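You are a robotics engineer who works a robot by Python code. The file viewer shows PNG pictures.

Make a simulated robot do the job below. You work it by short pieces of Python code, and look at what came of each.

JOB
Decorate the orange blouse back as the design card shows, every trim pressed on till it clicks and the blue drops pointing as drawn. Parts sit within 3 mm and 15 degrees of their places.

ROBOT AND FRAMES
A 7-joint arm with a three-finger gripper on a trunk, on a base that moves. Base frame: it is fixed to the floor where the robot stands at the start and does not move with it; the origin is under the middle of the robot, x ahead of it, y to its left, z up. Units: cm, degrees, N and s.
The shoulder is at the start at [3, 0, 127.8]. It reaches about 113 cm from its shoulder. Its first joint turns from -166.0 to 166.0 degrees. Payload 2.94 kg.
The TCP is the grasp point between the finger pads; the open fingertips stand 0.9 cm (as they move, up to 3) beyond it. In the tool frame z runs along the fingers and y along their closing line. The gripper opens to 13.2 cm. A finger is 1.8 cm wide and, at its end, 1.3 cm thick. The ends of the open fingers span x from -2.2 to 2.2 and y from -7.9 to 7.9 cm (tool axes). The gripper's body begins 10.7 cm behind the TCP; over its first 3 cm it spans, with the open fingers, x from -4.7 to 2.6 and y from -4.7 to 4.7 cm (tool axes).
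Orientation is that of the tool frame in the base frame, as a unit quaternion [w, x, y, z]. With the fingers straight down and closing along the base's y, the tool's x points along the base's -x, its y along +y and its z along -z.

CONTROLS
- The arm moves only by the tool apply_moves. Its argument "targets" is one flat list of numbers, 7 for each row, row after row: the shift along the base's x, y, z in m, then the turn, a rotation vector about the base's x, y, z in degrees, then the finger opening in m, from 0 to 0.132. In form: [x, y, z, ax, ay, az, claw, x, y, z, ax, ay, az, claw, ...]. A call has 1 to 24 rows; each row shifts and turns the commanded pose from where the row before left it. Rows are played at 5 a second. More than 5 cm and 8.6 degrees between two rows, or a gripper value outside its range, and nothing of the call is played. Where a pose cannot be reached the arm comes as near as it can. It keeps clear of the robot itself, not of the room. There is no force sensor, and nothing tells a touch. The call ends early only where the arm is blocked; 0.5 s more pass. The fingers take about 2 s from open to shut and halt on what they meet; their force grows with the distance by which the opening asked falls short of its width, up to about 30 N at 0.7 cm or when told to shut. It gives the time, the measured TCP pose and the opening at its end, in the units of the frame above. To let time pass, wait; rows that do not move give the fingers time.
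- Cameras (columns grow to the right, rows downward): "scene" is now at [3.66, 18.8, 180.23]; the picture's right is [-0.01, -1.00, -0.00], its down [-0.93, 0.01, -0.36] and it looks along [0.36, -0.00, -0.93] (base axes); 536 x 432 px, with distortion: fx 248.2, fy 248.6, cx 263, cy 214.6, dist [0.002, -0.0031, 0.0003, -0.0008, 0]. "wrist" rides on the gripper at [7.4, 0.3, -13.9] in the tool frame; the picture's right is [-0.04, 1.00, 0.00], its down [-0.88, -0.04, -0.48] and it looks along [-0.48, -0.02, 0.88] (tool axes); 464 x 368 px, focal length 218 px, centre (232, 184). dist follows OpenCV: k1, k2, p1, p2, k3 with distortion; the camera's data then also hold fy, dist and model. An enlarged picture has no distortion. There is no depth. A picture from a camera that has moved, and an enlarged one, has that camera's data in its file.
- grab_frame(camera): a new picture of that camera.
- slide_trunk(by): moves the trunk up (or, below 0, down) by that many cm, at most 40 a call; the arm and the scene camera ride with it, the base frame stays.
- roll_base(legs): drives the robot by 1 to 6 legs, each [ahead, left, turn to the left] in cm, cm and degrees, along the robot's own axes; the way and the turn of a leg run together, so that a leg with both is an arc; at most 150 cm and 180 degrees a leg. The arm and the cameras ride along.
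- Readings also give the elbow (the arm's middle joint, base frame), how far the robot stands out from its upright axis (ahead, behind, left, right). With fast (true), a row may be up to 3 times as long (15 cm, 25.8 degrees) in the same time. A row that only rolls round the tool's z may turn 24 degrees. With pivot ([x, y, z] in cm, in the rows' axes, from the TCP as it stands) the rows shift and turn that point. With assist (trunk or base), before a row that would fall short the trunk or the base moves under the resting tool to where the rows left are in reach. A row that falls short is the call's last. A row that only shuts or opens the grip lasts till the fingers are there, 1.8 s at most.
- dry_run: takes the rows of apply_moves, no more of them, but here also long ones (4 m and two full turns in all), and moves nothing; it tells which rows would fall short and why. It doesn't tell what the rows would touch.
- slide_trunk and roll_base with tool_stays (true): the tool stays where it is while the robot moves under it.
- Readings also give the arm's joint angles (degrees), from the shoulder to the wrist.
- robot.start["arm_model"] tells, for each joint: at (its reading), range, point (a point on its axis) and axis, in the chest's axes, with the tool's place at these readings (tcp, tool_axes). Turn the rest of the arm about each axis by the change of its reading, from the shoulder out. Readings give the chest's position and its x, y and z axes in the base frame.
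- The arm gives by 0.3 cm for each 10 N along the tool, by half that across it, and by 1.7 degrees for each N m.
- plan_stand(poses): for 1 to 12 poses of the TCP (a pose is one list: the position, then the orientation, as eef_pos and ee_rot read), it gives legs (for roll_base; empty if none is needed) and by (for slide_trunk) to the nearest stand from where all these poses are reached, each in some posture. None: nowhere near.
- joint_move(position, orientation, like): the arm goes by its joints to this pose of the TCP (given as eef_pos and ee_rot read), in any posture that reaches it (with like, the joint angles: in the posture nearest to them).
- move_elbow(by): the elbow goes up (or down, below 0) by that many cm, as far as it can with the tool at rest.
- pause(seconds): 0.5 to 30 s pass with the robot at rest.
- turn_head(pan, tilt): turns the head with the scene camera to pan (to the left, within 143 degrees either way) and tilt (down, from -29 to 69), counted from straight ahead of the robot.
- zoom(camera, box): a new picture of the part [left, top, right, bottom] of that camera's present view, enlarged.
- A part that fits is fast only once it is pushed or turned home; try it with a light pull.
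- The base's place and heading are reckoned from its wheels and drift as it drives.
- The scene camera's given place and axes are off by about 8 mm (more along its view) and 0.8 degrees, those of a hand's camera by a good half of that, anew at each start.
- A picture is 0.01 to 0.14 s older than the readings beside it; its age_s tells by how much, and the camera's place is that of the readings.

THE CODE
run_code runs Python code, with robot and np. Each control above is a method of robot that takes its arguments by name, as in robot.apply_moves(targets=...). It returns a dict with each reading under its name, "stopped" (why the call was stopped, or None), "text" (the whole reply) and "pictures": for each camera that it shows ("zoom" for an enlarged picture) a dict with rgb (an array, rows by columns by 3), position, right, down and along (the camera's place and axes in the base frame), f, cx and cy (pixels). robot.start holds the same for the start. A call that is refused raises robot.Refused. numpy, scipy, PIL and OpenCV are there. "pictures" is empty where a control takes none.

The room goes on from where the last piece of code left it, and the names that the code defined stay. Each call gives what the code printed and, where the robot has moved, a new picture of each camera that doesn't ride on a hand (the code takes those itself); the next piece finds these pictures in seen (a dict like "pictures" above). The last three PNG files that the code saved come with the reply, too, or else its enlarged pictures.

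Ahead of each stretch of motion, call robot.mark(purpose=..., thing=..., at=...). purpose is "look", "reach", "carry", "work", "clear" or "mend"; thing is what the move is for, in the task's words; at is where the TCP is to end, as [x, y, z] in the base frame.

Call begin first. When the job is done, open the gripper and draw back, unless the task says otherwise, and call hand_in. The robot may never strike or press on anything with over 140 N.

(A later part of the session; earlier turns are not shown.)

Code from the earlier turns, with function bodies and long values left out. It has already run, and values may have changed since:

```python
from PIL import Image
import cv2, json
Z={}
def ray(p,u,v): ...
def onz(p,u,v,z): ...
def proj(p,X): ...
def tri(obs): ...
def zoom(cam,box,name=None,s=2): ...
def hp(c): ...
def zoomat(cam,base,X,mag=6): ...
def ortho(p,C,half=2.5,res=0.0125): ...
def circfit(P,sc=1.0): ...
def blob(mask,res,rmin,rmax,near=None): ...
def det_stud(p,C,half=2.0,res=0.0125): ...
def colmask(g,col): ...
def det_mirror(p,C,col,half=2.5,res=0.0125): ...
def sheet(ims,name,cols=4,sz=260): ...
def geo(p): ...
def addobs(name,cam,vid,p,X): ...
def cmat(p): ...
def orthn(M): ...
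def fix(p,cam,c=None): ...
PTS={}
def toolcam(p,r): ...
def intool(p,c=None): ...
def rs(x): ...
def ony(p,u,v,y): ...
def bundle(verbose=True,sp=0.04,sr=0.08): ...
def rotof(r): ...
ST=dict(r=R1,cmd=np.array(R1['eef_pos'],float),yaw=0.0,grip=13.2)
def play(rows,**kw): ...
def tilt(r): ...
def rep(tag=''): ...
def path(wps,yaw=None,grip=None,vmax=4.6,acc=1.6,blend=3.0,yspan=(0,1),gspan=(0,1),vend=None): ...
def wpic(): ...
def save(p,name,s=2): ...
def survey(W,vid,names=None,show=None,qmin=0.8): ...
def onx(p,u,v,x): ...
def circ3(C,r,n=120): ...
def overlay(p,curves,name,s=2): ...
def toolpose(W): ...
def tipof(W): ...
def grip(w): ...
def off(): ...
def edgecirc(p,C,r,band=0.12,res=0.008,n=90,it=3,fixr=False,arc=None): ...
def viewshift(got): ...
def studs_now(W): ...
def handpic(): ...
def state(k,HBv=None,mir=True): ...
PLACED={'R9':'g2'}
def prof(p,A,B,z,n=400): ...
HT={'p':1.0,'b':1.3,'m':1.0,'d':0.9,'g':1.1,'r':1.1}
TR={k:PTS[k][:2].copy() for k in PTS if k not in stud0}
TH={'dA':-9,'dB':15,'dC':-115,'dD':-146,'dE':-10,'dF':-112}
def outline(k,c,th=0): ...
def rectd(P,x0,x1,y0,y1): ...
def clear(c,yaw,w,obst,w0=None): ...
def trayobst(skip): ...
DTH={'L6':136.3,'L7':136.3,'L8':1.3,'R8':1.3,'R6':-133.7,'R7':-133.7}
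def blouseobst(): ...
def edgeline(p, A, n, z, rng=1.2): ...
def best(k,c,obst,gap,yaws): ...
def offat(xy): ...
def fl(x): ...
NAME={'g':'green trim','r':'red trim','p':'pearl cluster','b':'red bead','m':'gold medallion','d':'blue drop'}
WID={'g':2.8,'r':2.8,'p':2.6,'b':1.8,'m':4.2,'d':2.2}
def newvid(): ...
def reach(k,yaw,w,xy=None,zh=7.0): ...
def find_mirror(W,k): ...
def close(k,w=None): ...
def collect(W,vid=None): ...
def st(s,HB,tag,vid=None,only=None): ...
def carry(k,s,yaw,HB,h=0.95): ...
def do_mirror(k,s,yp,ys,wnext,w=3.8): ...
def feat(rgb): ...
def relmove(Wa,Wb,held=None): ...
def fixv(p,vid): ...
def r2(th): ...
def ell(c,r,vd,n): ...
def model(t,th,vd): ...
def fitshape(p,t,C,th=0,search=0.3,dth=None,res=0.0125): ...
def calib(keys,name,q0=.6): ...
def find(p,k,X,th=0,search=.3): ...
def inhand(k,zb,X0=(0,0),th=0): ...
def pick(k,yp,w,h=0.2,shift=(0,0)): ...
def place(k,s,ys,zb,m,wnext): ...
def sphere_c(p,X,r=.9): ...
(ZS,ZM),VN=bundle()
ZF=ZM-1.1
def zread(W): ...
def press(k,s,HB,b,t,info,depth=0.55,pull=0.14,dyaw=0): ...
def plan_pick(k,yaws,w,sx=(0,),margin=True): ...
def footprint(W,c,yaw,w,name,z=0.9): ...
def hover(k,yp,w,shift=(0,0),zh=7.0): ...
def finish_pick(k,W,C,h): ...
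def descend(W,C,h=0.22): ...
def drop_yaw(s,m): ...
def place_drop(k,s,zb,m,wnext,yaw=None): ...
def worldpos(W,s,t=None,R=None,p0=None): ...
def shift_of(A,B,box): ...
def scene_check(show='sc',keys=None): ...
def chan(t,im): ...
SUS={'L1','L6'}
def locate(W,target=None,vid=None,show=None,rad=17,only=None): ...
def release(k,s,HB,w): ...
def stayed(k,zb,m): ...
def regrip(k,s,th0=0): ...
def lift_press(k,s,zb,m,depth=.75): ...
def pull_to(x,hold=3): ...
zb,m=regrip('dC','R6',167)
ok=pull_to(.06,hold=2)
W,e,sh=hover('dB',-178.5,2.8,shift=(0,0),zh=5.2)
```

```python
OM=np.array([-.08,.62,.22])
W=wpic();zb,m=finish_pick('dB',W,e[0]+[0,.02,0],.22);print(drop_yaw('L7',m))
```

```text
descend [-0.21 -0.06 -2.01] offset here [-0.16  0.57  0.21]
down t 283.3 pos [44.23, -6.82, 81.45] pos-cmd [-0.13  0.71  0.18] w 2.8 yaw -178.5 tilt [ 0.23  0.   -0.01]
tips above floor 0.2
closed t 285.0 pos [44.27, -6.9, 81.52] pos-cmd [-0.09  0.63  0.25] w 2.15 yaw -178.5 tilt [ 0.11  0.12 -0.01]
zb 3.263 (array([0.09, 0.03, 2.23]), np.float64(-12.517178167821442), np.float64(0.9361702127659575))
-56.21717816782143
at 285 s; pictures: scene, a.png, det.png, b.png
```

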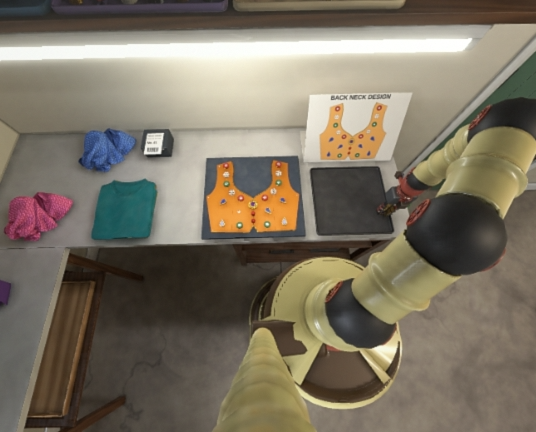

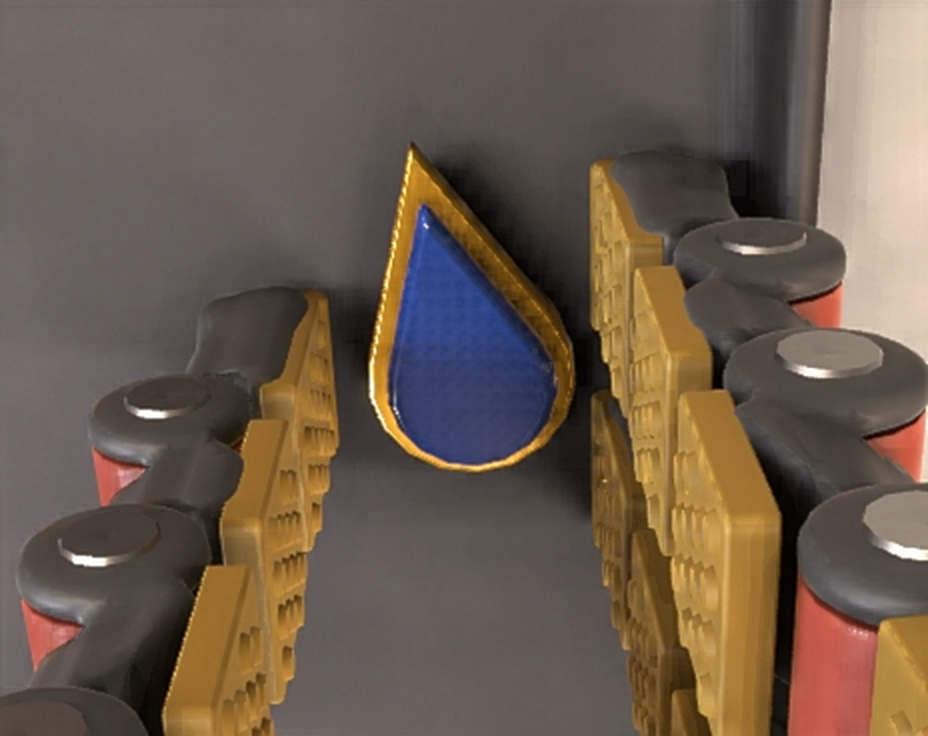

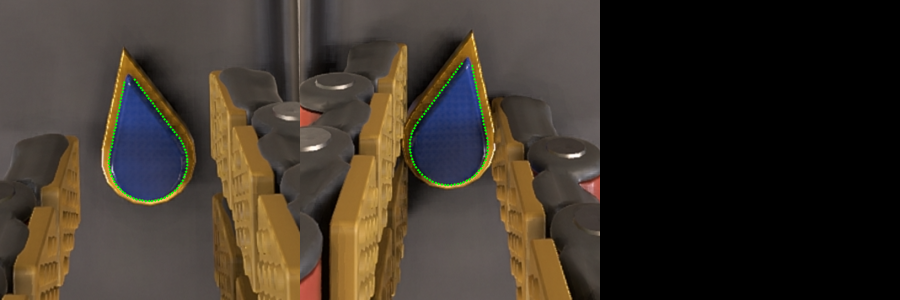

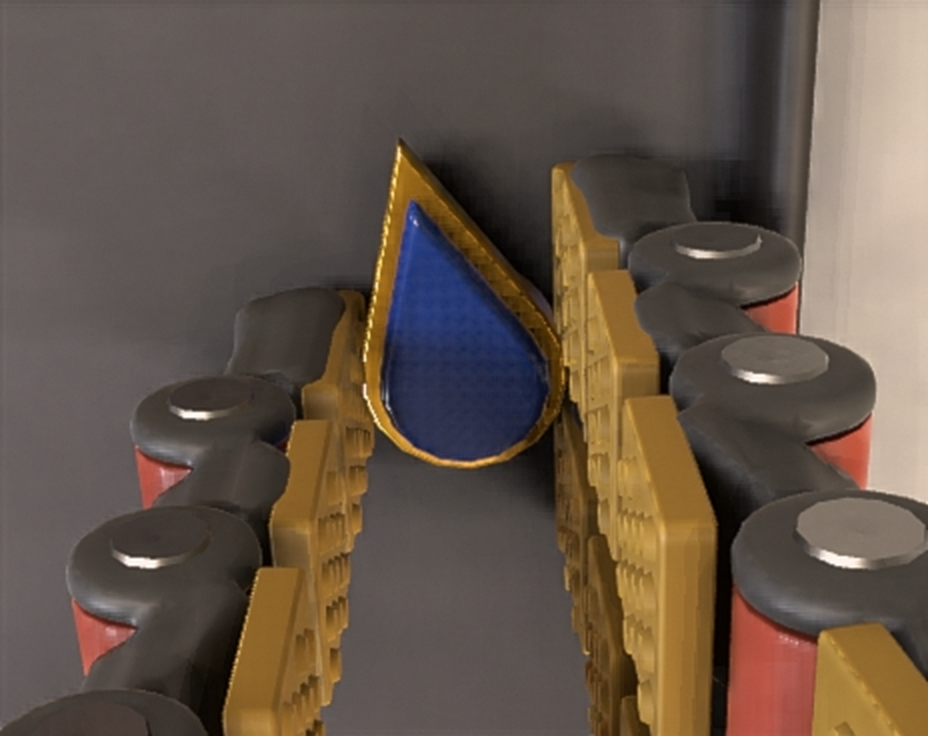

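```python
press.__defaults__=(0.58,0.07,0)
def survey_placed(W,excl=()):
    old=set(SUS);SUS.update(excl);t,R,info=locate(W);SUS.clear();SUS.update(old);print('landmarks',info['k'],info['e'])
    for q in PLACED:
        u,v=proj(fix(W,'wrist'),PTS[q])
        if 10<u<454 and 10<v<312:
            o=worldpos(W,q,t,R)
            if o[2]>.5:print('   ',q,PLACED[q],o[0][:2].round(3).tolist(),'dir',round(o[1],1),'q',round(o[2],2),'view',o[3],'as height',round(o[0][:2]@o[3]/(o[3]@o[3]),2))
def release(k,s,HB,w):
    robot.mark(purpose='clear',thing=NAME[k[0]],at=fl(ST['r']['eef_pos']))
    grip(w);W=wpic();print('  hand moved on release',relmove(ST['Wp'],W)[0].round(3).tolist());PLACED[s]=k
    stayed(k,zb,m);survey_placed(W,[s])
place_drop('dB','L7',zb,m,3.2)
```

```text
clearance (0.99, 'L5')
over t 290.3 bottom-stud [-0.027, 0.06, 0.901] t-cmd [-0.158, 0.617, 0.111] w 2.15 ['L8', 'L9', 'C3', 'R5', 'R9'] e 0.02 read [44.23, 55.72, 84.15]
(array([0.08, 0.03, 2.23]), np.float64(-11.886000775469823), np.float64(1.0))
direction error 0.7
pressed t 291.3 bottom-stud [-0.0, -0.027, -0.043] t-cmd [-0.156, 0.584, 0.708] w 2.15 ['L3', 'L8', 'L9', 'C3', 'R5', 'R9'] e 0.016 read [44.22, 55.56, 83.24]
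  sank [0.026, -0.086, -0.941] 11085 by landmarks [0.026, -0.091, -0.944]
  free offset 0.078
  moved in pull [-0.009, 0.002, -0.012]
held True
  hand moved on release [0.087, -0.014, 0.074]
was [0.086, 0.027, 2.233] expected [0.181, -0.039, 2.233] now [0.152, -0.03, 2.233] 1.0
trim shift px (np.float32(-1.65), np.float32(-1.83), 0.937) expected [-1.76 -2.11]
landmarks ['L3', 'L8', 'L9', 'C3', 'R5', 'R9'] 0.014
    R9 g2 [-0.019, -0.062] dir 0 q 0.93 view [-0.15 -1.15] as height 0.06
    R5 r2 [0.031, -0.045] dir 0 q 0.84 view [ 0.64 -1.09] as height 0.04
    L9 g1 [-0.008, -0.024] dir 0 q 0.93 view [-0.17 -0.42] as height 0.06
    C1 m [-0.004, 0.014] dir 0.0 q 0.68 view [ 0.43 -0.77] as height -0.02
    R4 p4 [0.035, -0.044] dir 45.8 q 0.7 view [ 0.82 -1.31] as height 0.04
    L3 g4 [0.052, 0.006] dir 0 q 0.94 view [ 1.07 -0.01] as height 0.05
    L2 p3 [0.087, 0.011] dir 27.3 q 0.69 view [1.34 0.01] as height 0.06
    L4 p1 [0.047, -0.008] dir 28.4 q 0.65 view [ 0.79 -0.17] as height 0.06
    C3 b1 [-0.0, -0.008] dir 0.0 q 1.0 view [-0.06 -0.79] as height 0.01
    L8 dE [-0.009, 0.001] dir 2.0 q 1.0 view [-0.14  0.05] as height 0.06
    R8 dA [-0.114, -0.253] dir -0.4 q 0.82 view [-0.1 -1.6] as height 0.16
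    L6 dD [0.12, 0.013] dir 135.8 q 1.0 view [0.52 0.04] as height 0.23
    R6 dC [-0.034, 0.082] dir -133.0 q 0.72 view [ 0.56 -1.56] as height -0.05
    L7 dB [0.01, -0.023] dir 135.6 q 1.0 view [ 0.24 -0.38] as height 0.06
at 293 s; pictures: scene, det.png, w.png
```

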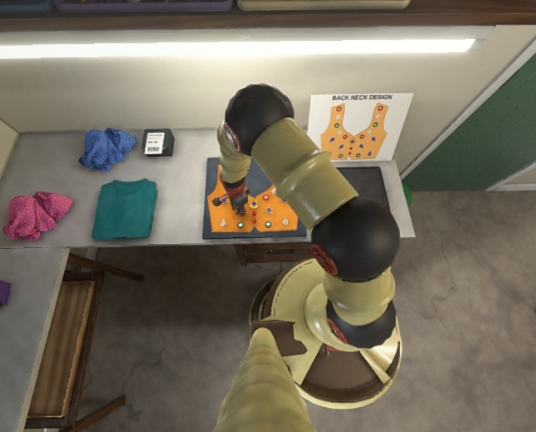

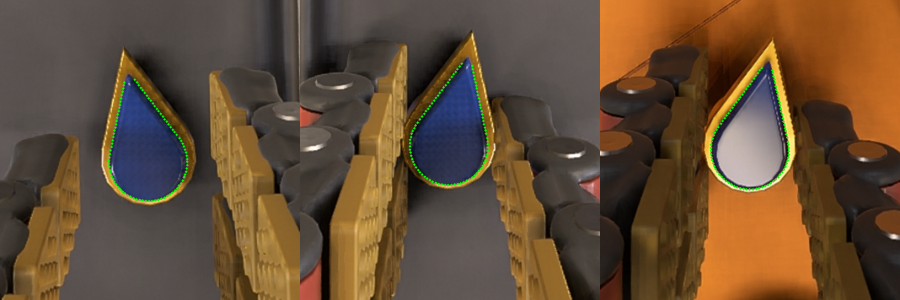

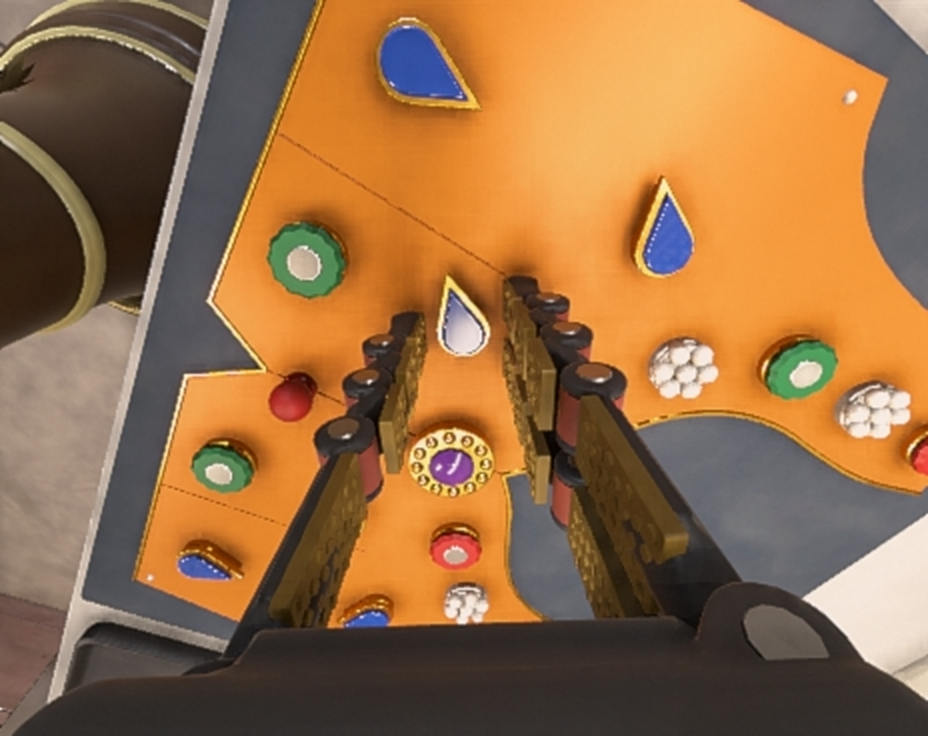

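```python
W=wpic();t,R,info=locate(W);t0,R0=toolpose(W);Q=R@R0.T
def corr(p):
    p=fix(p,'wrist');p['position']=t+Q@(p['position']-t0)
    for a in('right','down','along'):p[a]=Q@p[a]
    return p
ims=[]
for s in('R8','R9','L6','L7'):
    p=corr(zoomat('wrist',W,PTS[s]+[0,0,.5],7));r0=1.1 if s!='R9' else 1.39
    im,f=ortho(p,PTS[s]+[0,0,0],3,.0125);im=im.copy()
    vd=(PTS[s]-p['position'])[:2]/(p['position'][2]-ZS)
    for h,col in((0,(0,255,0)),(.18,(0,255,255))):
        for x,y,_ in circ3(np.r_[h*vd,0],r0,50):cv2.circle(im,(int((3-y)/.0125),int((3-x)/.0125)),1,col,-1)
    ims.append(im)
sheet(ims,'c1',2,480)
```

```text
at 293 s; pictures: c1.png
```

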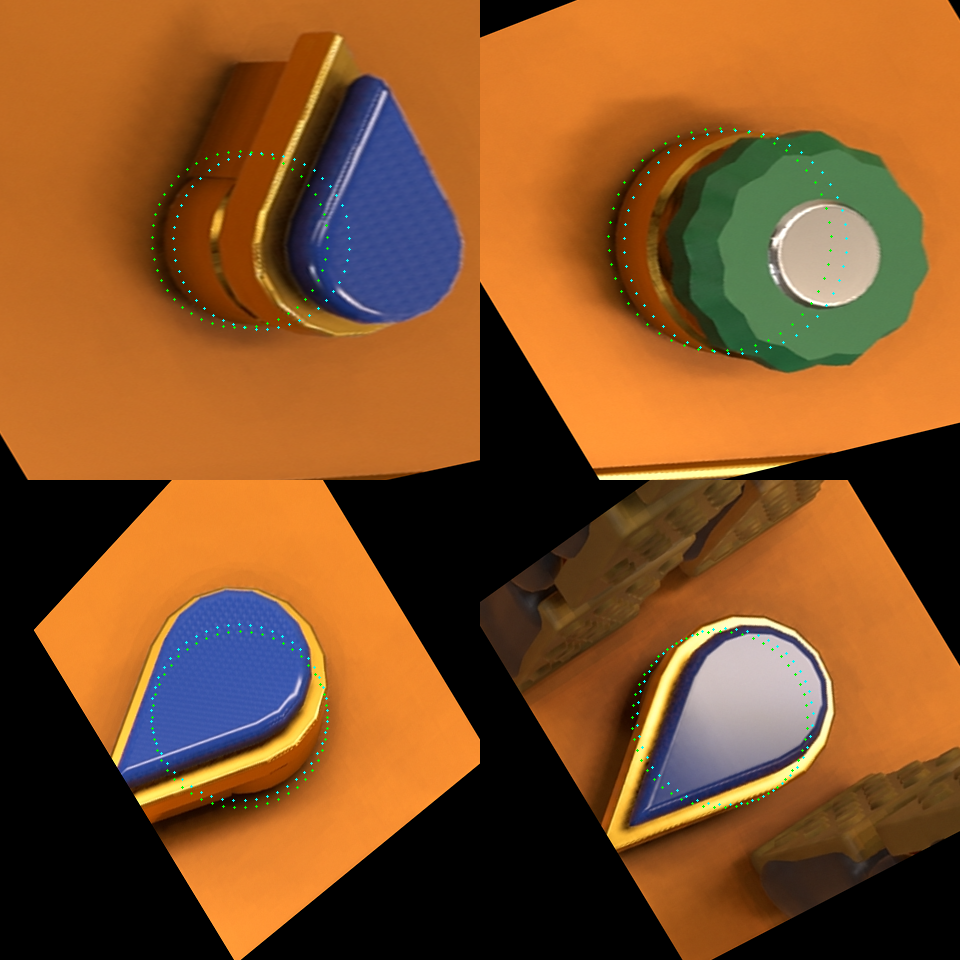

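```python
def hop(s,yaw,w,up=2.4):
    k=PLACED[s];goal=np.array([*PTS[s][:2],ZS+3.42]);o=np.array([-.12,.57,.17]);c=ST['cmd']
    robot.mark(purpose='mend',thing=NAME[k[0]],at=fl(goal))
    ob={a:v for a,v in blouseobst().items() if a!=s};print('clearance',clear(goal,yaw,w,ob,WID[k[0]]))
    g=goal-o;play(path([c+[0,0,up],g+[0,0,up],g],yaw=yaw,grip=w,blend=1.0,acc=1.2,yspan=(.15,.82),gspan=(.15,1)));rep('there')
    W=wpic();t,R,info=locate(W);print('tool - stud',t-PTS[s],info['k']);save(zoom('wrist',[172,118,293,214]),'a');return t
def regrip(k,s,th0=0):
    grip(WID[k[0]]-.9);W=wpic();t,R,info=locate(W);zb=t[2]-(ZS-.06+.18)
    m=inhand(k,zb,th=th0);print('zb',round(zb,3),m[:3],'w',ST['r']['gripper_width'],info['k']);return zb,m
t=hop('L6',-45,3.2)
assert np.linalg.norm((t-PTS['L6'])[:2])<.3 and t[2]-ZS<3.6
zb,m=regrip('dD','L6',0);lift_press('dD','L6',zb,m,depth=.6)
robot.mark(purpose='work',thing='blue drop',at=fl(ST['r']['eef_pos']))
ok=pull_to(.06,hold=1)
if ok:SUS.discard('L6');release('dD','L6',ST['HB'],3.8)
save(wpic(),'w')
```

```text
clearance (2.01, 'L4')
there t 294.5 pos [48.72, 62.26, 83.45] pos-cmd [-0.16  0.5   0.2 ] w 3.21 yaw -45.0 tilt [0.19 0.17 0.23]
tool - stud [ 0.02 -0.13  3.32] ['L4', 'L7', 'L8', 'L9']
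zb 3.257 (array([0.06, 0.04, 2.23]), np.float64(0.12966144834636828), np.float64(1.0)) w 2.14 ['L7', 'L8', 'L9']
clear t 297.0 bottom-stud [0.011, -0.071, 0.83] t-cmd [-0.08, 0.424, 0.088] w 2.14 ['L7', 'L8', 'L9'] e 0.018 read [48.86, 62.3, 84.3]
(array([0.07, 0.04, 2.23]), np.float64(0.14445050022967182), np.float64(1.0))
pressed t 298.0 bottom-stud [0.005, 0.026, -0.073] t-cmd [-0.074, 0.458, 0.675] w 2.14 ['L7', 'L8', 'L9'] e 0.019 read [48.84, 62.29, 83.17]
sank [0.005, 0.051, -0.925] (array([0.06, 0.04, 2.23]), np.float64(0.08241773873773203), np.float64(1.0))
press depth 0.565
pull 0.06 t 298.7 moved [-0.004, -0.0, -0.001]
  hand moved on release [0.01, 0.094, 0.114]
was [0.065, 0.038, 2.227] expected [0.056, -0.033, 2.227] now [0.052, -0.036, 2.227] 1.0
trim shift px (np.float32(-1.45), np.float32(-0.07), 0.819) expected [-1.77  0.28]
landmarks ['L4', 'L7', 'L8', 'L9'] 0.014
    R9 g2 [-0.009, -0.007] dir 0 q 0.93 view [-0.37 -1.51] as height 0.01
    L9 g1 [0.003, -0.011] dir 0 q 0.94 view [-0.39 -0.79] as height 0.01
    C1 m [-0.012, 0.037] dir 0.0 q 0.69 view [ 0.21 -1.14] as height -0.03
    L5 r1 [-0.044, 0.017] dir 0 q 0.54 view [ 0.4 -0.8] as height -0.04
    C2 b2 [-0.004, 0.049] dir 0.0 q 1.0 view [-0.07 -1.16] as height -0.04
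    L4 p1 [-0.002, 0.011] dir 28.1 q 0.68 view [ 0.57 -0.53] as height -0.01
    C3 b1 [0.014, 0.04] dir 0.0 q 1.0 view [-0.28 -1.17] as height -0.03
    L8 dE [-0.003, -0.011] dir 3.2 q 0.9 view [-0.36 -0.32] as height 0.02
    R7 dF [-0.023, -0.079] dir -134.5 q 0.78 view [ 0.04 -1.52] as height 0.05
    L6 dD [-0.001, -0.002] dir 134.8 q 1.0 view [ 0.3  -0.33] as height 0.0
    R6 dC [-0.051, -0.089] dir -134.0 q 0.72 view [ 0.34 -1.92] as height 0.04
    L7 dB [-0.011, -0.014] dir 134.6 q 0.83 view [ 0.02 -0.75] as height 0.02
at 300 s; pictures: scene, a.png, w.png
```

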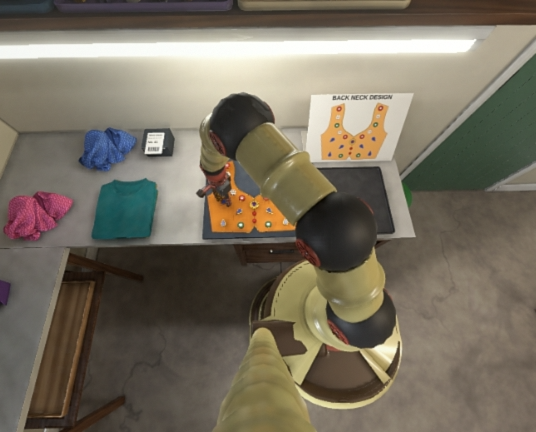

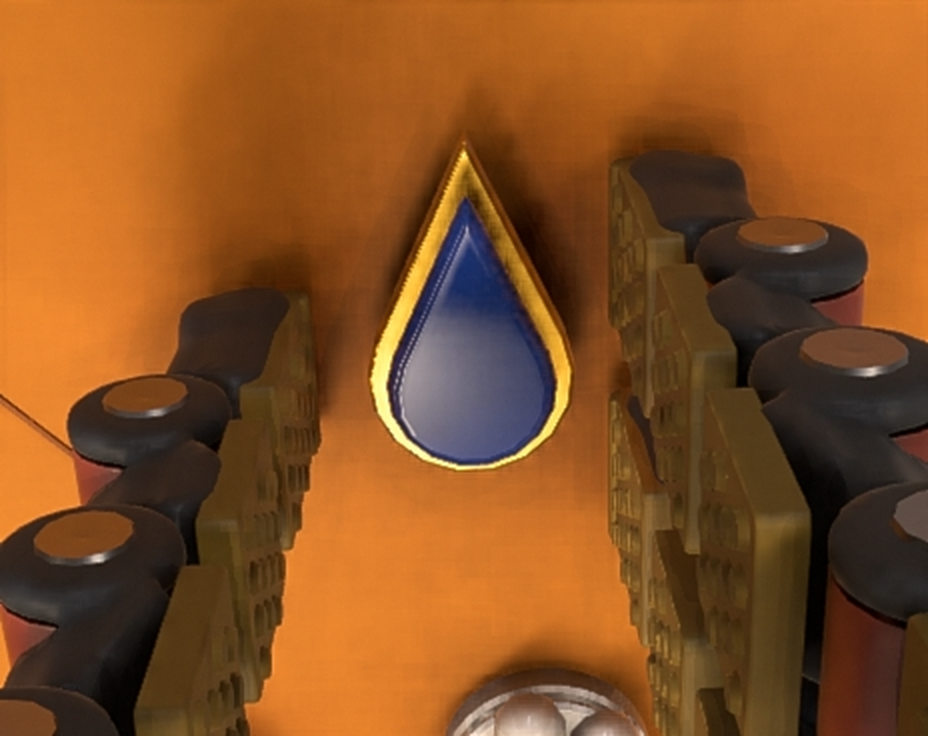

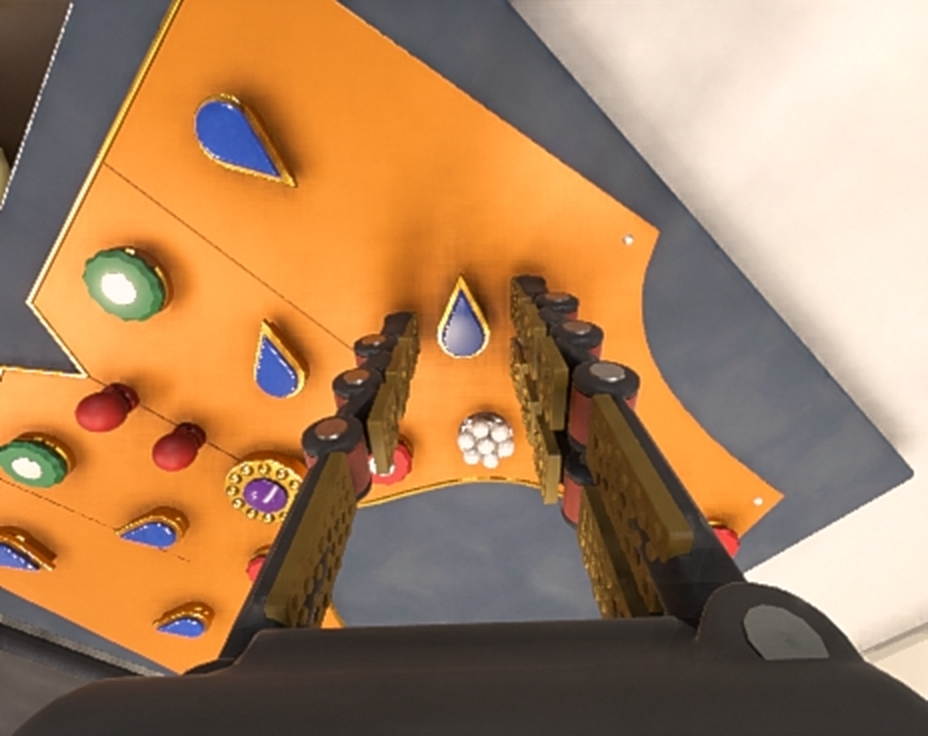

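```python
t=hop('L1',0,3.8)
survey_placed(wpic())
```

```text
clearance (1.69, 'L2')
there t 303.0 pos [66.89, 62.14, 83.37] pos-cmd [-0.13  0.53  0.12] w 3.74 yaw 0.0 tilt [-0.23  0.34  0.  ]
tool - stud [-0.09 -0.13  3.38] ['L3']
landmarks ['L3'] 0.003
    L1 r4 [0.031, 0.014] dir 0 q 0.97 view [ 0.45 -0.  ] as height 0.07
    L3 g4 [-0.057, 0.013] dir 0 q 0.62 view [-0.14 -0.04] as height 0.34
    L2 p3 [0.058, -0.016] dir 27.4 q 0.53 view [ 0.15 -0.02] as height 0.39
at 303 s; pictures: scene, a.png
```

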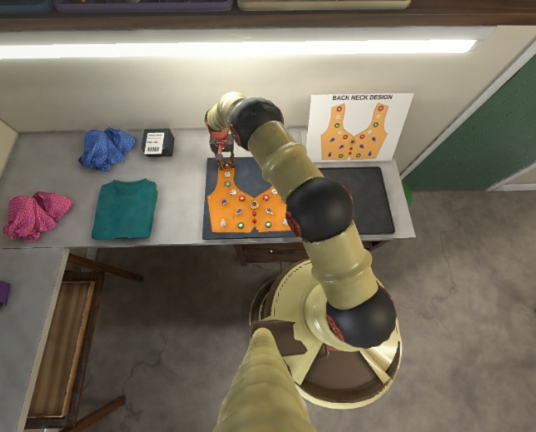

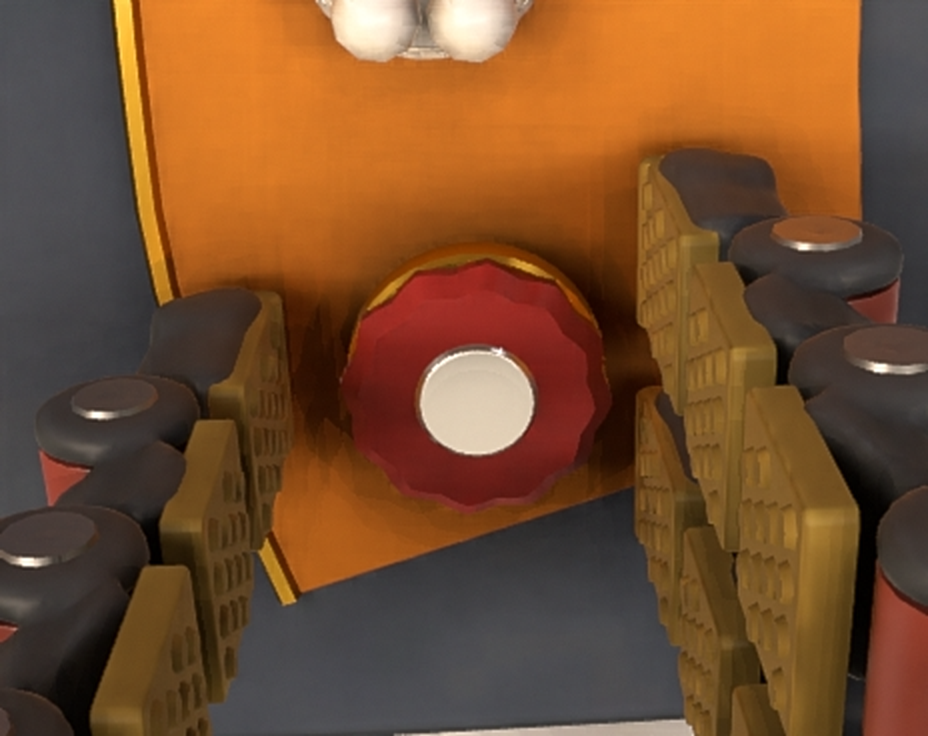

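```python
Wa=wpic();grip(1.9);Wg=wpic();zb=3.25;m=inhand('r4',zb);print(m[:3],ST['r']['gripper_width'],relmove(Wa,Wg)[0]);g=ST['grip'];ST['HB']=m[0]+[0,0,HT['r']]
play([[0,0,.4,0,0,0,g],[0,0,.35,0,0,0,g]]);W0_=wpic();up,n=relmove(Wg,W0_);print('lifted',up.round(3).tolist(),n);c0=ST['cmd'].copy()
assert up[2]>.5 and np.hypot(*up[:2])<.3
D=up[2]+.18+.6
play([[-up[0],-up[1],-.15*D,0,0,0,g],[0,0,-.3*D,0,0,0,g],[0,0,-.32*D,0,0,0,g],[0,0,-.23*D,0,0,0,g],[0,0,0,0,0,0,g]])
W1_=wpic();mv,n=relmove(W0_,W1_);print('sank',mv.round(3).tolist(),'against the gripped state',relmove(Wg,W1_)[0].round(3).tolist(),inhand('r4',zb,m[0][:2])[:3])
ST['W1']=W1_;ST['neutral']=c0[2]+mv[2];print('press depth',round(ST['neutral']-ST['cmd'][2],3))
robot.mark(purpose='work',thing='red trim',at=fl(ST['r']['eef_pos']))
ok=pull_to(.06,hold=1)
if ok:
    robot.mark(purpose='clear',thing='red trim',at=fl(ST['r']['eef_pos']));grip(3.8);print('hand moved on release',relmove(ST['Wp'],wpic())[0].round(3).tolist());stayed('r4',zb,m)
save(wpic(),'w')
```

```text
(array([-0.03,  0.02,  2.11]), 0, np.float64(0.9666666666666667)) 2.82 [ 0.03  0.04 -0.02]
lifted [-0.098, -0.08, 0.777] 5408
sank [0.095, 0.145, -0.888] against the gripped state [0.017, 0.074, -0.139] (array([-0.04,  0.03,  2.11]), 0, np.float64(0.9666666666666667))
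press depth 0.669
pull 0.06 t 306.8 moved [-0.021, 0.007, -0.0]
hand moved on release [0.078, -0.002, 0.101]
was [-0.033, 0.023, 2.11] expected [0.098, 0.023, 2.11] now [0.049, 0.032, 2.11] 0.96
trim shift px (np.float32(-0.14), np.float32(-2.11), 0.986) expected [-0.14 -3.01]
at 308 s; pictures: scene, w.png
```

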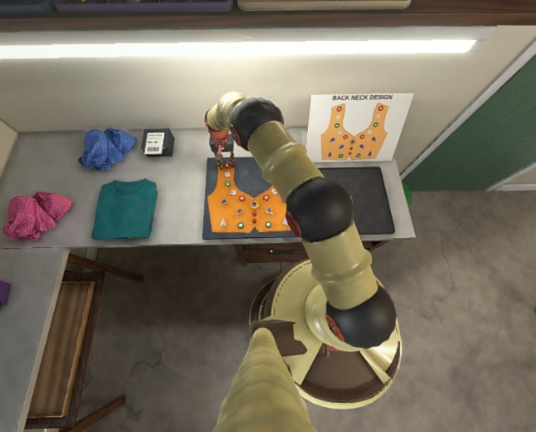

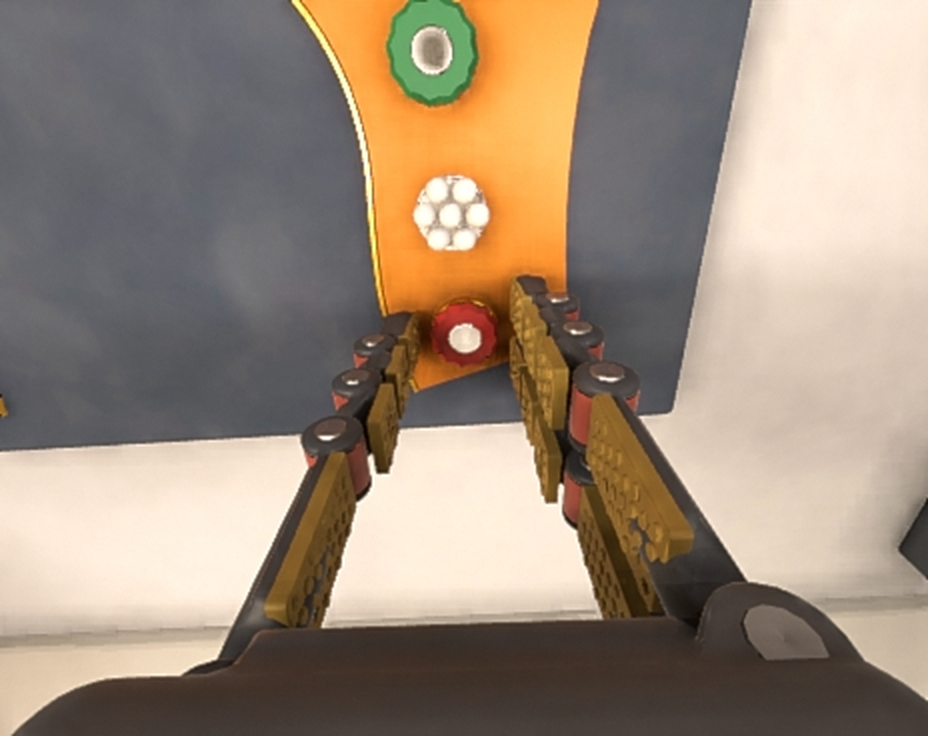

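```python
up2=lambda a:np.array(Image.fromarray(a).resize((928,736),Image.LANCZOS))
Wn=wpic();N=up2(Wn['rgb'])
cam=intool(Wn)
def tp(u,v,z):return onz(cam,u/2,v/2,z)[:2]
for nm,Wo in(('before mending (loose)',Wa),('pressed',ST['W1']),('pulled',ST['Wp'])):
    O=up2(Wo['rgb']);d={}
    for q,box,z in(('L1',(442,316,488,360),2.15),('L2',(424,186,480,242),2.5),('L3',(405,22,460,76),2.15)):
        s=shift_of(N,O,box);u,v=(box[0]+box[2])/2,(box[1]+box[3])/2;d[q]=tp(u,v,z)-tp(u+s[0],v+s[1],z);print(nm,q,s,d[q].round(3).tolist())
    print('  L1 minus the line through its neighbours',(d['L1']-(2*d['L2']-d['L3'])).round(3).tolist())
try:sc=scene_check(keys=['L3','L5','L9','R9','R5','R3','R1','L1'])
except Exception as ex:print(ex)
```

```text
before mending (loose) L1 (np.float32(3.27), np.float32(2.56), 0.984) [0.117, -0.126]
before mending (loose) L2 (np.float32(2.84), np.float32(1.99), 0.905) [0.072, -0.097]
before mending (loose) L3 (np.float32(3.54), np.float32(3.06), 0.963) [0.078, -0.1]
  L1 minus the line through its neighbours [0.052, -0.031]
pressed L1 (np.float32(0.01), np.float32(2.01), 0.99) [0.088, 0.003]
pressed L2 (np.float32(0.23), np.float32(1.35), 0.946) [0.046, -0.006]
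pressed L3 (np.float32(-0.15), np.float32(0.61), 0.975) [0.015, 0.006]
  L1 minus the line through its neighbours [0.01, 0.02]
pulled L1 (np.float32(0.14), np.float32(2.1), 0.987) [0.092, -0.002]
pulled L2 (np.float32(-0.13), np.float32(1.44), 0.95) [0.049, 0.007]
pulled L3 (np.float32(-0.15), np.float32(0.71), 0.969) [0.017, 0.006]
  L1 minus the line through its neighbours [0.012, -0.011]
common shift [-0.04 -0.02]
L3 g4 [0.008, -0.016] q 0.59 dir  view [0.55 0.15]
L5 r1 [-0.002, 0.003] q 0.77 dir  view [0.48 0.08]
L9 g1 [0.001, -0.002] q 0.91 dir  view [0.35 0.09]
R9 g2 [-0.001, 0.002] q 0.98 dir  view [ 0.35 -0.03]
R5 r2 [-0.013, 0.017] q 0.79 dir  view [ 0.48 -0.02]
R3 g3 [0.002, -0.048] q 0.29 dir  view [ 0.55 -0.09]
R1 r3 [-0.09, 0.119] q 0.3 dir  view [ 0.65 -0.09]
L1 r4 [0.027, -0.008] q 0.81 dir  view [0.64 0.16]
at 308 s; pictures: sc.png
```

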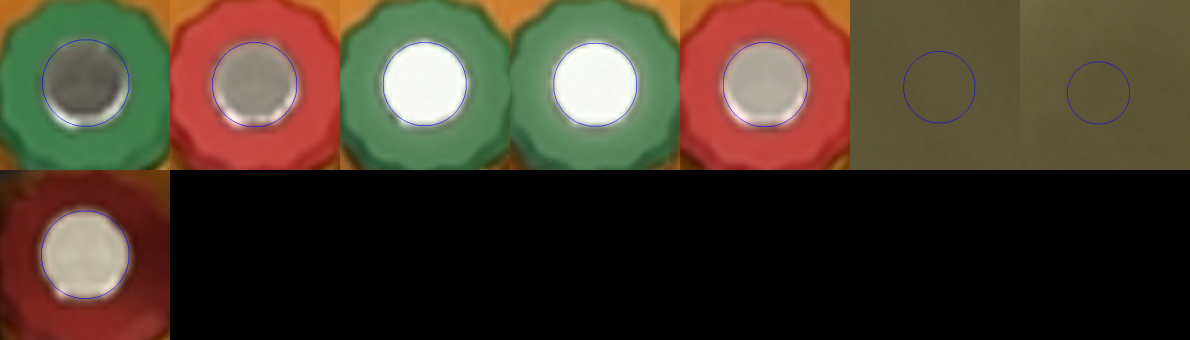

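```python
SUS.discard('L1');c=ST['cmd'];goal=np.array([48.,12.,102.])
robot.mark(purpose='clear',thing='blouse back',at=fl(goal))
play(path([[c[0],c[1],90.],goal],grip=13.2,blend=4,gspan=(.12,1)));rep('clear')
sc=scene_check()
Z['a']=zoom('scene',[203,157,303,238],'a')
survey=wpic();save(survey,'w')
```

```text
clear t 311.9 pos [47.87, 12.55, 102.22] pos-cmd [-0.13  0.55  0.22] w 13.2 yaw 0.0 tilt [0.11 0.34 0.23]
common shift [-0.02 -0.01]
L1 r4 [-0.008, 0.002] q 0.77 dir  view [0.65 0.17]
L2 p3 [0.107, 0.031] q 0.58 dir  view [0.6  0.16]
L3 g4 [-0.004, -0.011] q 0.82 dir  view [0.55 0.16]
L4 p1 [0.047, -0.002] q 0.63 dir  view [0.51 0.13]
L5 r1 [-0.027, 0.0] q 0.83 dir  view [0.48 0.09]
L6 dD [-0.027, 0.002] q 1.0 dir (np.float64(134.8), 136.3) view [0.46 0.17]
L7 dB [0.001, -0.023] q 1.0 dir (np.float64(135.5), 136.3) view [0.42 0.1 ]
L8 dE [0.004, 0.001] q 0.98 dir (np.float64(2.3), 1.3) view [0.35 0.17]
L9 g1 [-0.009, -0.017] q 0.96 dir  view [0.35 0.09]
C1 m [-0.042, -0.006] q 0.99 dir  view [0.45 0.04]
C2 b2 [-0.039, -0.002] q 1.0 dir  view [0.4  0.04]
C3 b1 [-0.027, -0.01] q 1.0 dir  view [0.37 0.04]
R1 r3 [0.007, 0.014] q 0.73 dir  view [ 0.65 -0.08]
R2 p2 [0.04, 0.013] q 0.46 dir  view [ 0.6  -0.08]
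R3 g3 [0.025, 0.024] q 0.74 dir  view [ 0.56 -0.08]
R4 p4 [0.091, 0.014] q 0.61 dir  view [ 0.51 -0.05]
R5 r2 [-0.004, 0.015] q 0.87 dir  view [ 0.48 -0.01]
R6 dC [0.014, 0.015] q 1.0 dir (np.float64(-134.0), -133.7) view [ 0.47 -0.09]
R7 dF [0.0, -0.008] q 0.99 dir (np.float64(-134.5), -133.7) view [ 0.42 -0.03]
R8 dA [0.038, -0.004] q 1.0 dir (np.float64(1.4), 1.3) view [ 0.36 -0.1 ]
R9 g2 [-0.003, -0.03] q 0.89 dir  view [ 0.35 -0.02]
at 312 s; pictures: scene, sc.png, a.png, w.png
```

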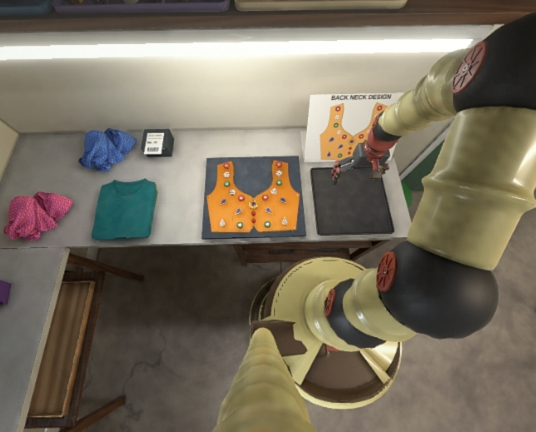

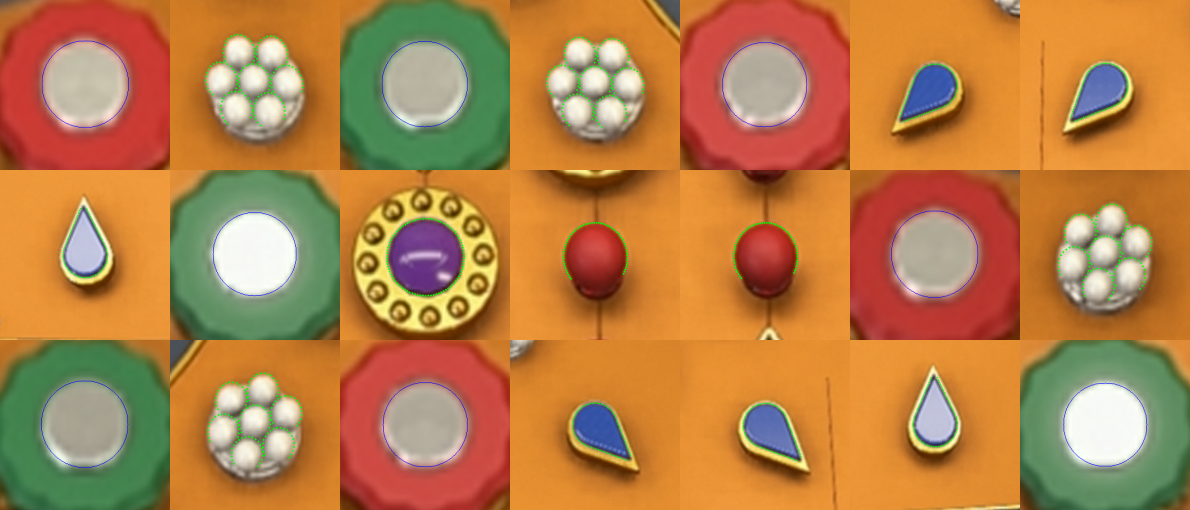

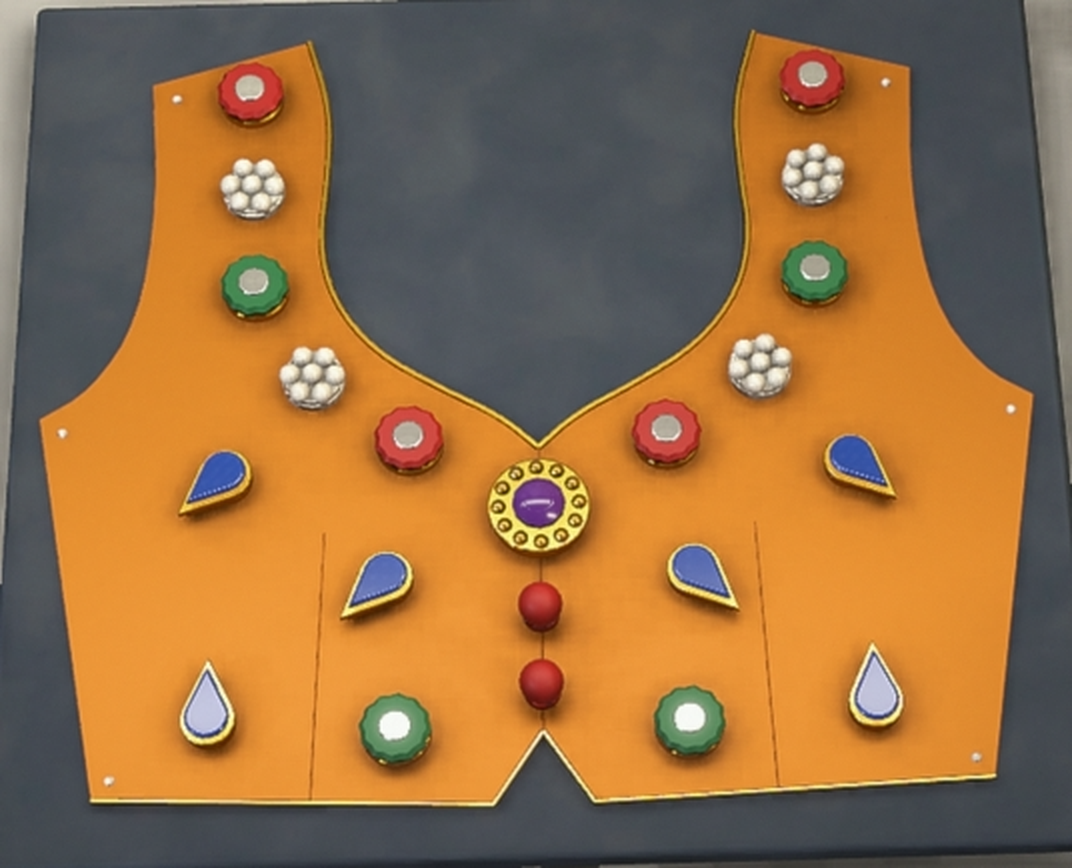

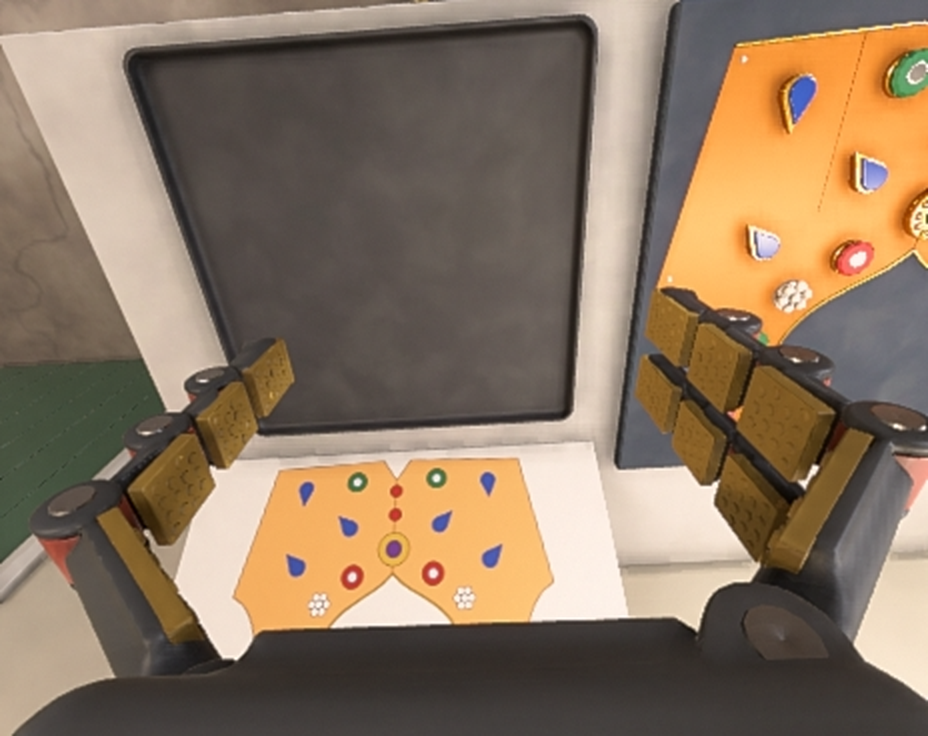

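```python
W=wpic();Wf=fix(W,'wrist')
for s in('R9','R5','R8','R7','R6','R4'):
    k=PLACED[s];X=PTS[s]+[0,0,HT[k[0]]-.02];p=fix(zoomat('wrist',W,X,6),'wrist');e=find(p,k,X,DTH.get(s,0),.4);print(s,(e[0]-X)[:2].round(3).tolist(),round(e[2],2),(X-p['position'])[:2]/(p['position'][2]-X[2]))
ims=[]
for s,r0 in(('R8',1.05),('R7',1.05),('R6',1.05),('R4',1.3),('R5',1.37),('R9',1.37)):
    p=fix(zoomat('wrist',W,PTS[s]+[0,0,.5],6),'wrist');im,f=ortho(p,PTS[s],3,.015);im=im.copy();vd=(PTS[s]-p['position'])[:2]/(p['position'][2]-ZS)
    for h,col in((0,(0,255,0)),(.16,(0,255,255))):
        for x,y,_ in circ3(np.r_[h*vd,0],r0,44):cv2.circle(im,(int((3-y)/.015),int((3-x)/.015)),1,col,-1)
    ims.append(im)
sheet(ims,'c1',3,400)
# bias of the pearl fit in the scene camera, from pearls lying flat on the tray
pS=fix(Z['t2'],'scene')
for k in('p1','p2','p4','r1','r2','g3'):
    X=np.array([*(PTS[k][:2] if k in PTS else TR[k]),ZF+HT[k[0]]]);e=find(pS,k,X);print('tray',k,(e[0]-X)[:2].round(3).tolist(),round(e[2],2))
acc={s:[] for s in('L2','L4','R2','R4','L3','R3','L5','R5','L1','R1','R8','L8')}
for i in range(4):
    S=robot.grab_frame(camera='scene')['pictures']['scene']
    for s in acc:
        k=PLACED[s];X=PTS[s]+[0,0,HT[k[0]]-.02];acc[s].append((find(fix(zoomat('scene',S,X+[.3*i,.2*i,0],6),'scene'),k,X,DTH.get(s,0))[0]-X)[:2])
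print({s:np.mean(v,0).round(3).tolist() for s,v in acc.items()})
```

```text
R9 [0.045, -0.066] 0.67 [-0.08  0.88]
R5 [0.086, -0.089] 0.83 [0.28 0.91]
R8 [0.095, -0.092] 0.89 [-0.06  0.67]
R7 [0.089, -0.063] 0.84 [0.11 0.87]
R6 [0.102, -0.094] 0.85 [0.24 0.69]
R4 [0.106, -0.111] 0.67 [0.36 0.79]
tray p1 [0.089, -0.085] 0.72
tray p2 [0.046, -0.072] 0.5
tray p4 [0.001, -0.046] 0.53
tray r1 [-0.048, -0.042] 0.68
tray r2 [-0.03, -0.067] 0.77
tray g3 [-0.038, -0.047] 0.69
{'L2': [0.068, 0.026], 'L4': [0.023, 0.005], 'R2': [0.012, 0.017], 'R4': [0.063, 0.005], 'L3': [-0.029, -0.009], 'R3': [-0.017, 0.01], 'L5': [-0.04, -0.021], 'R5': [-0.029, -0.001], 'L1': [-0.031, -0.003], 'R1': [-0.007, 0.009], 'R8': [0.014, -0.019], 'L8': [-0.015, -0.012]}
at 312 s; pictures: c1.png
```

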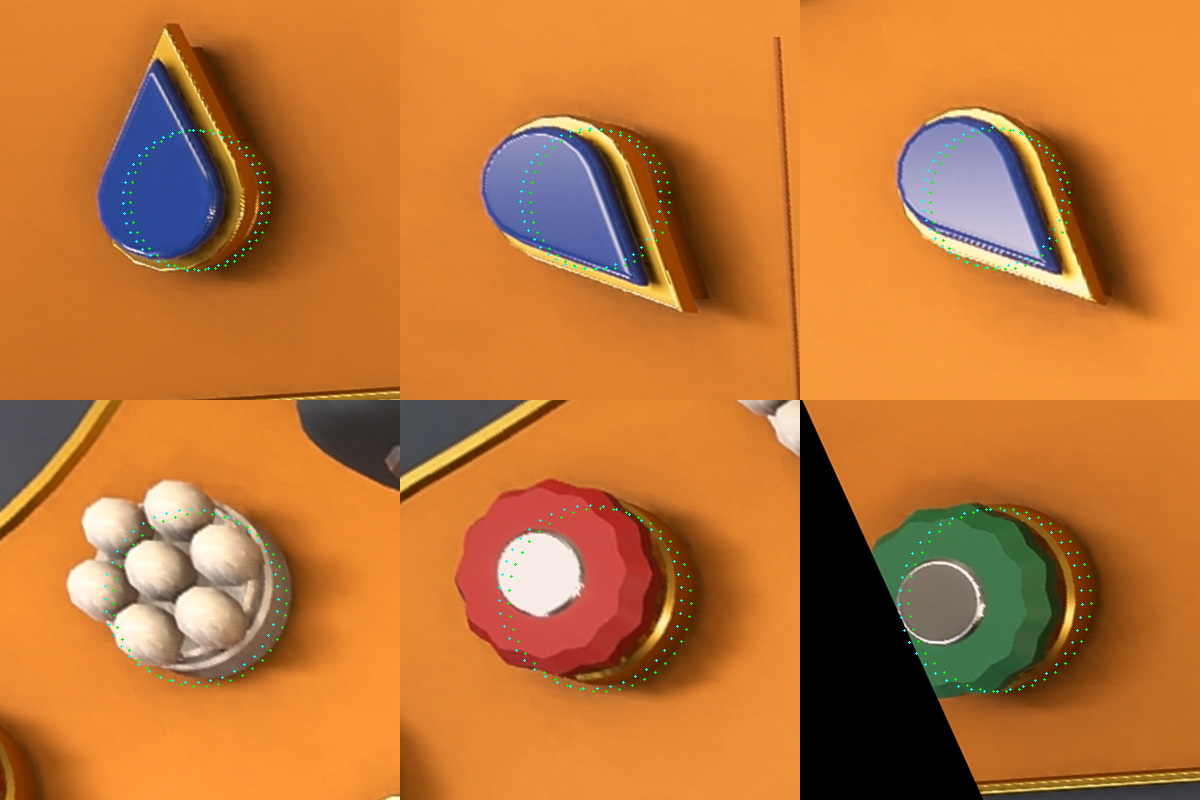

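Request:
hand_in()

```text
Handed in.
```

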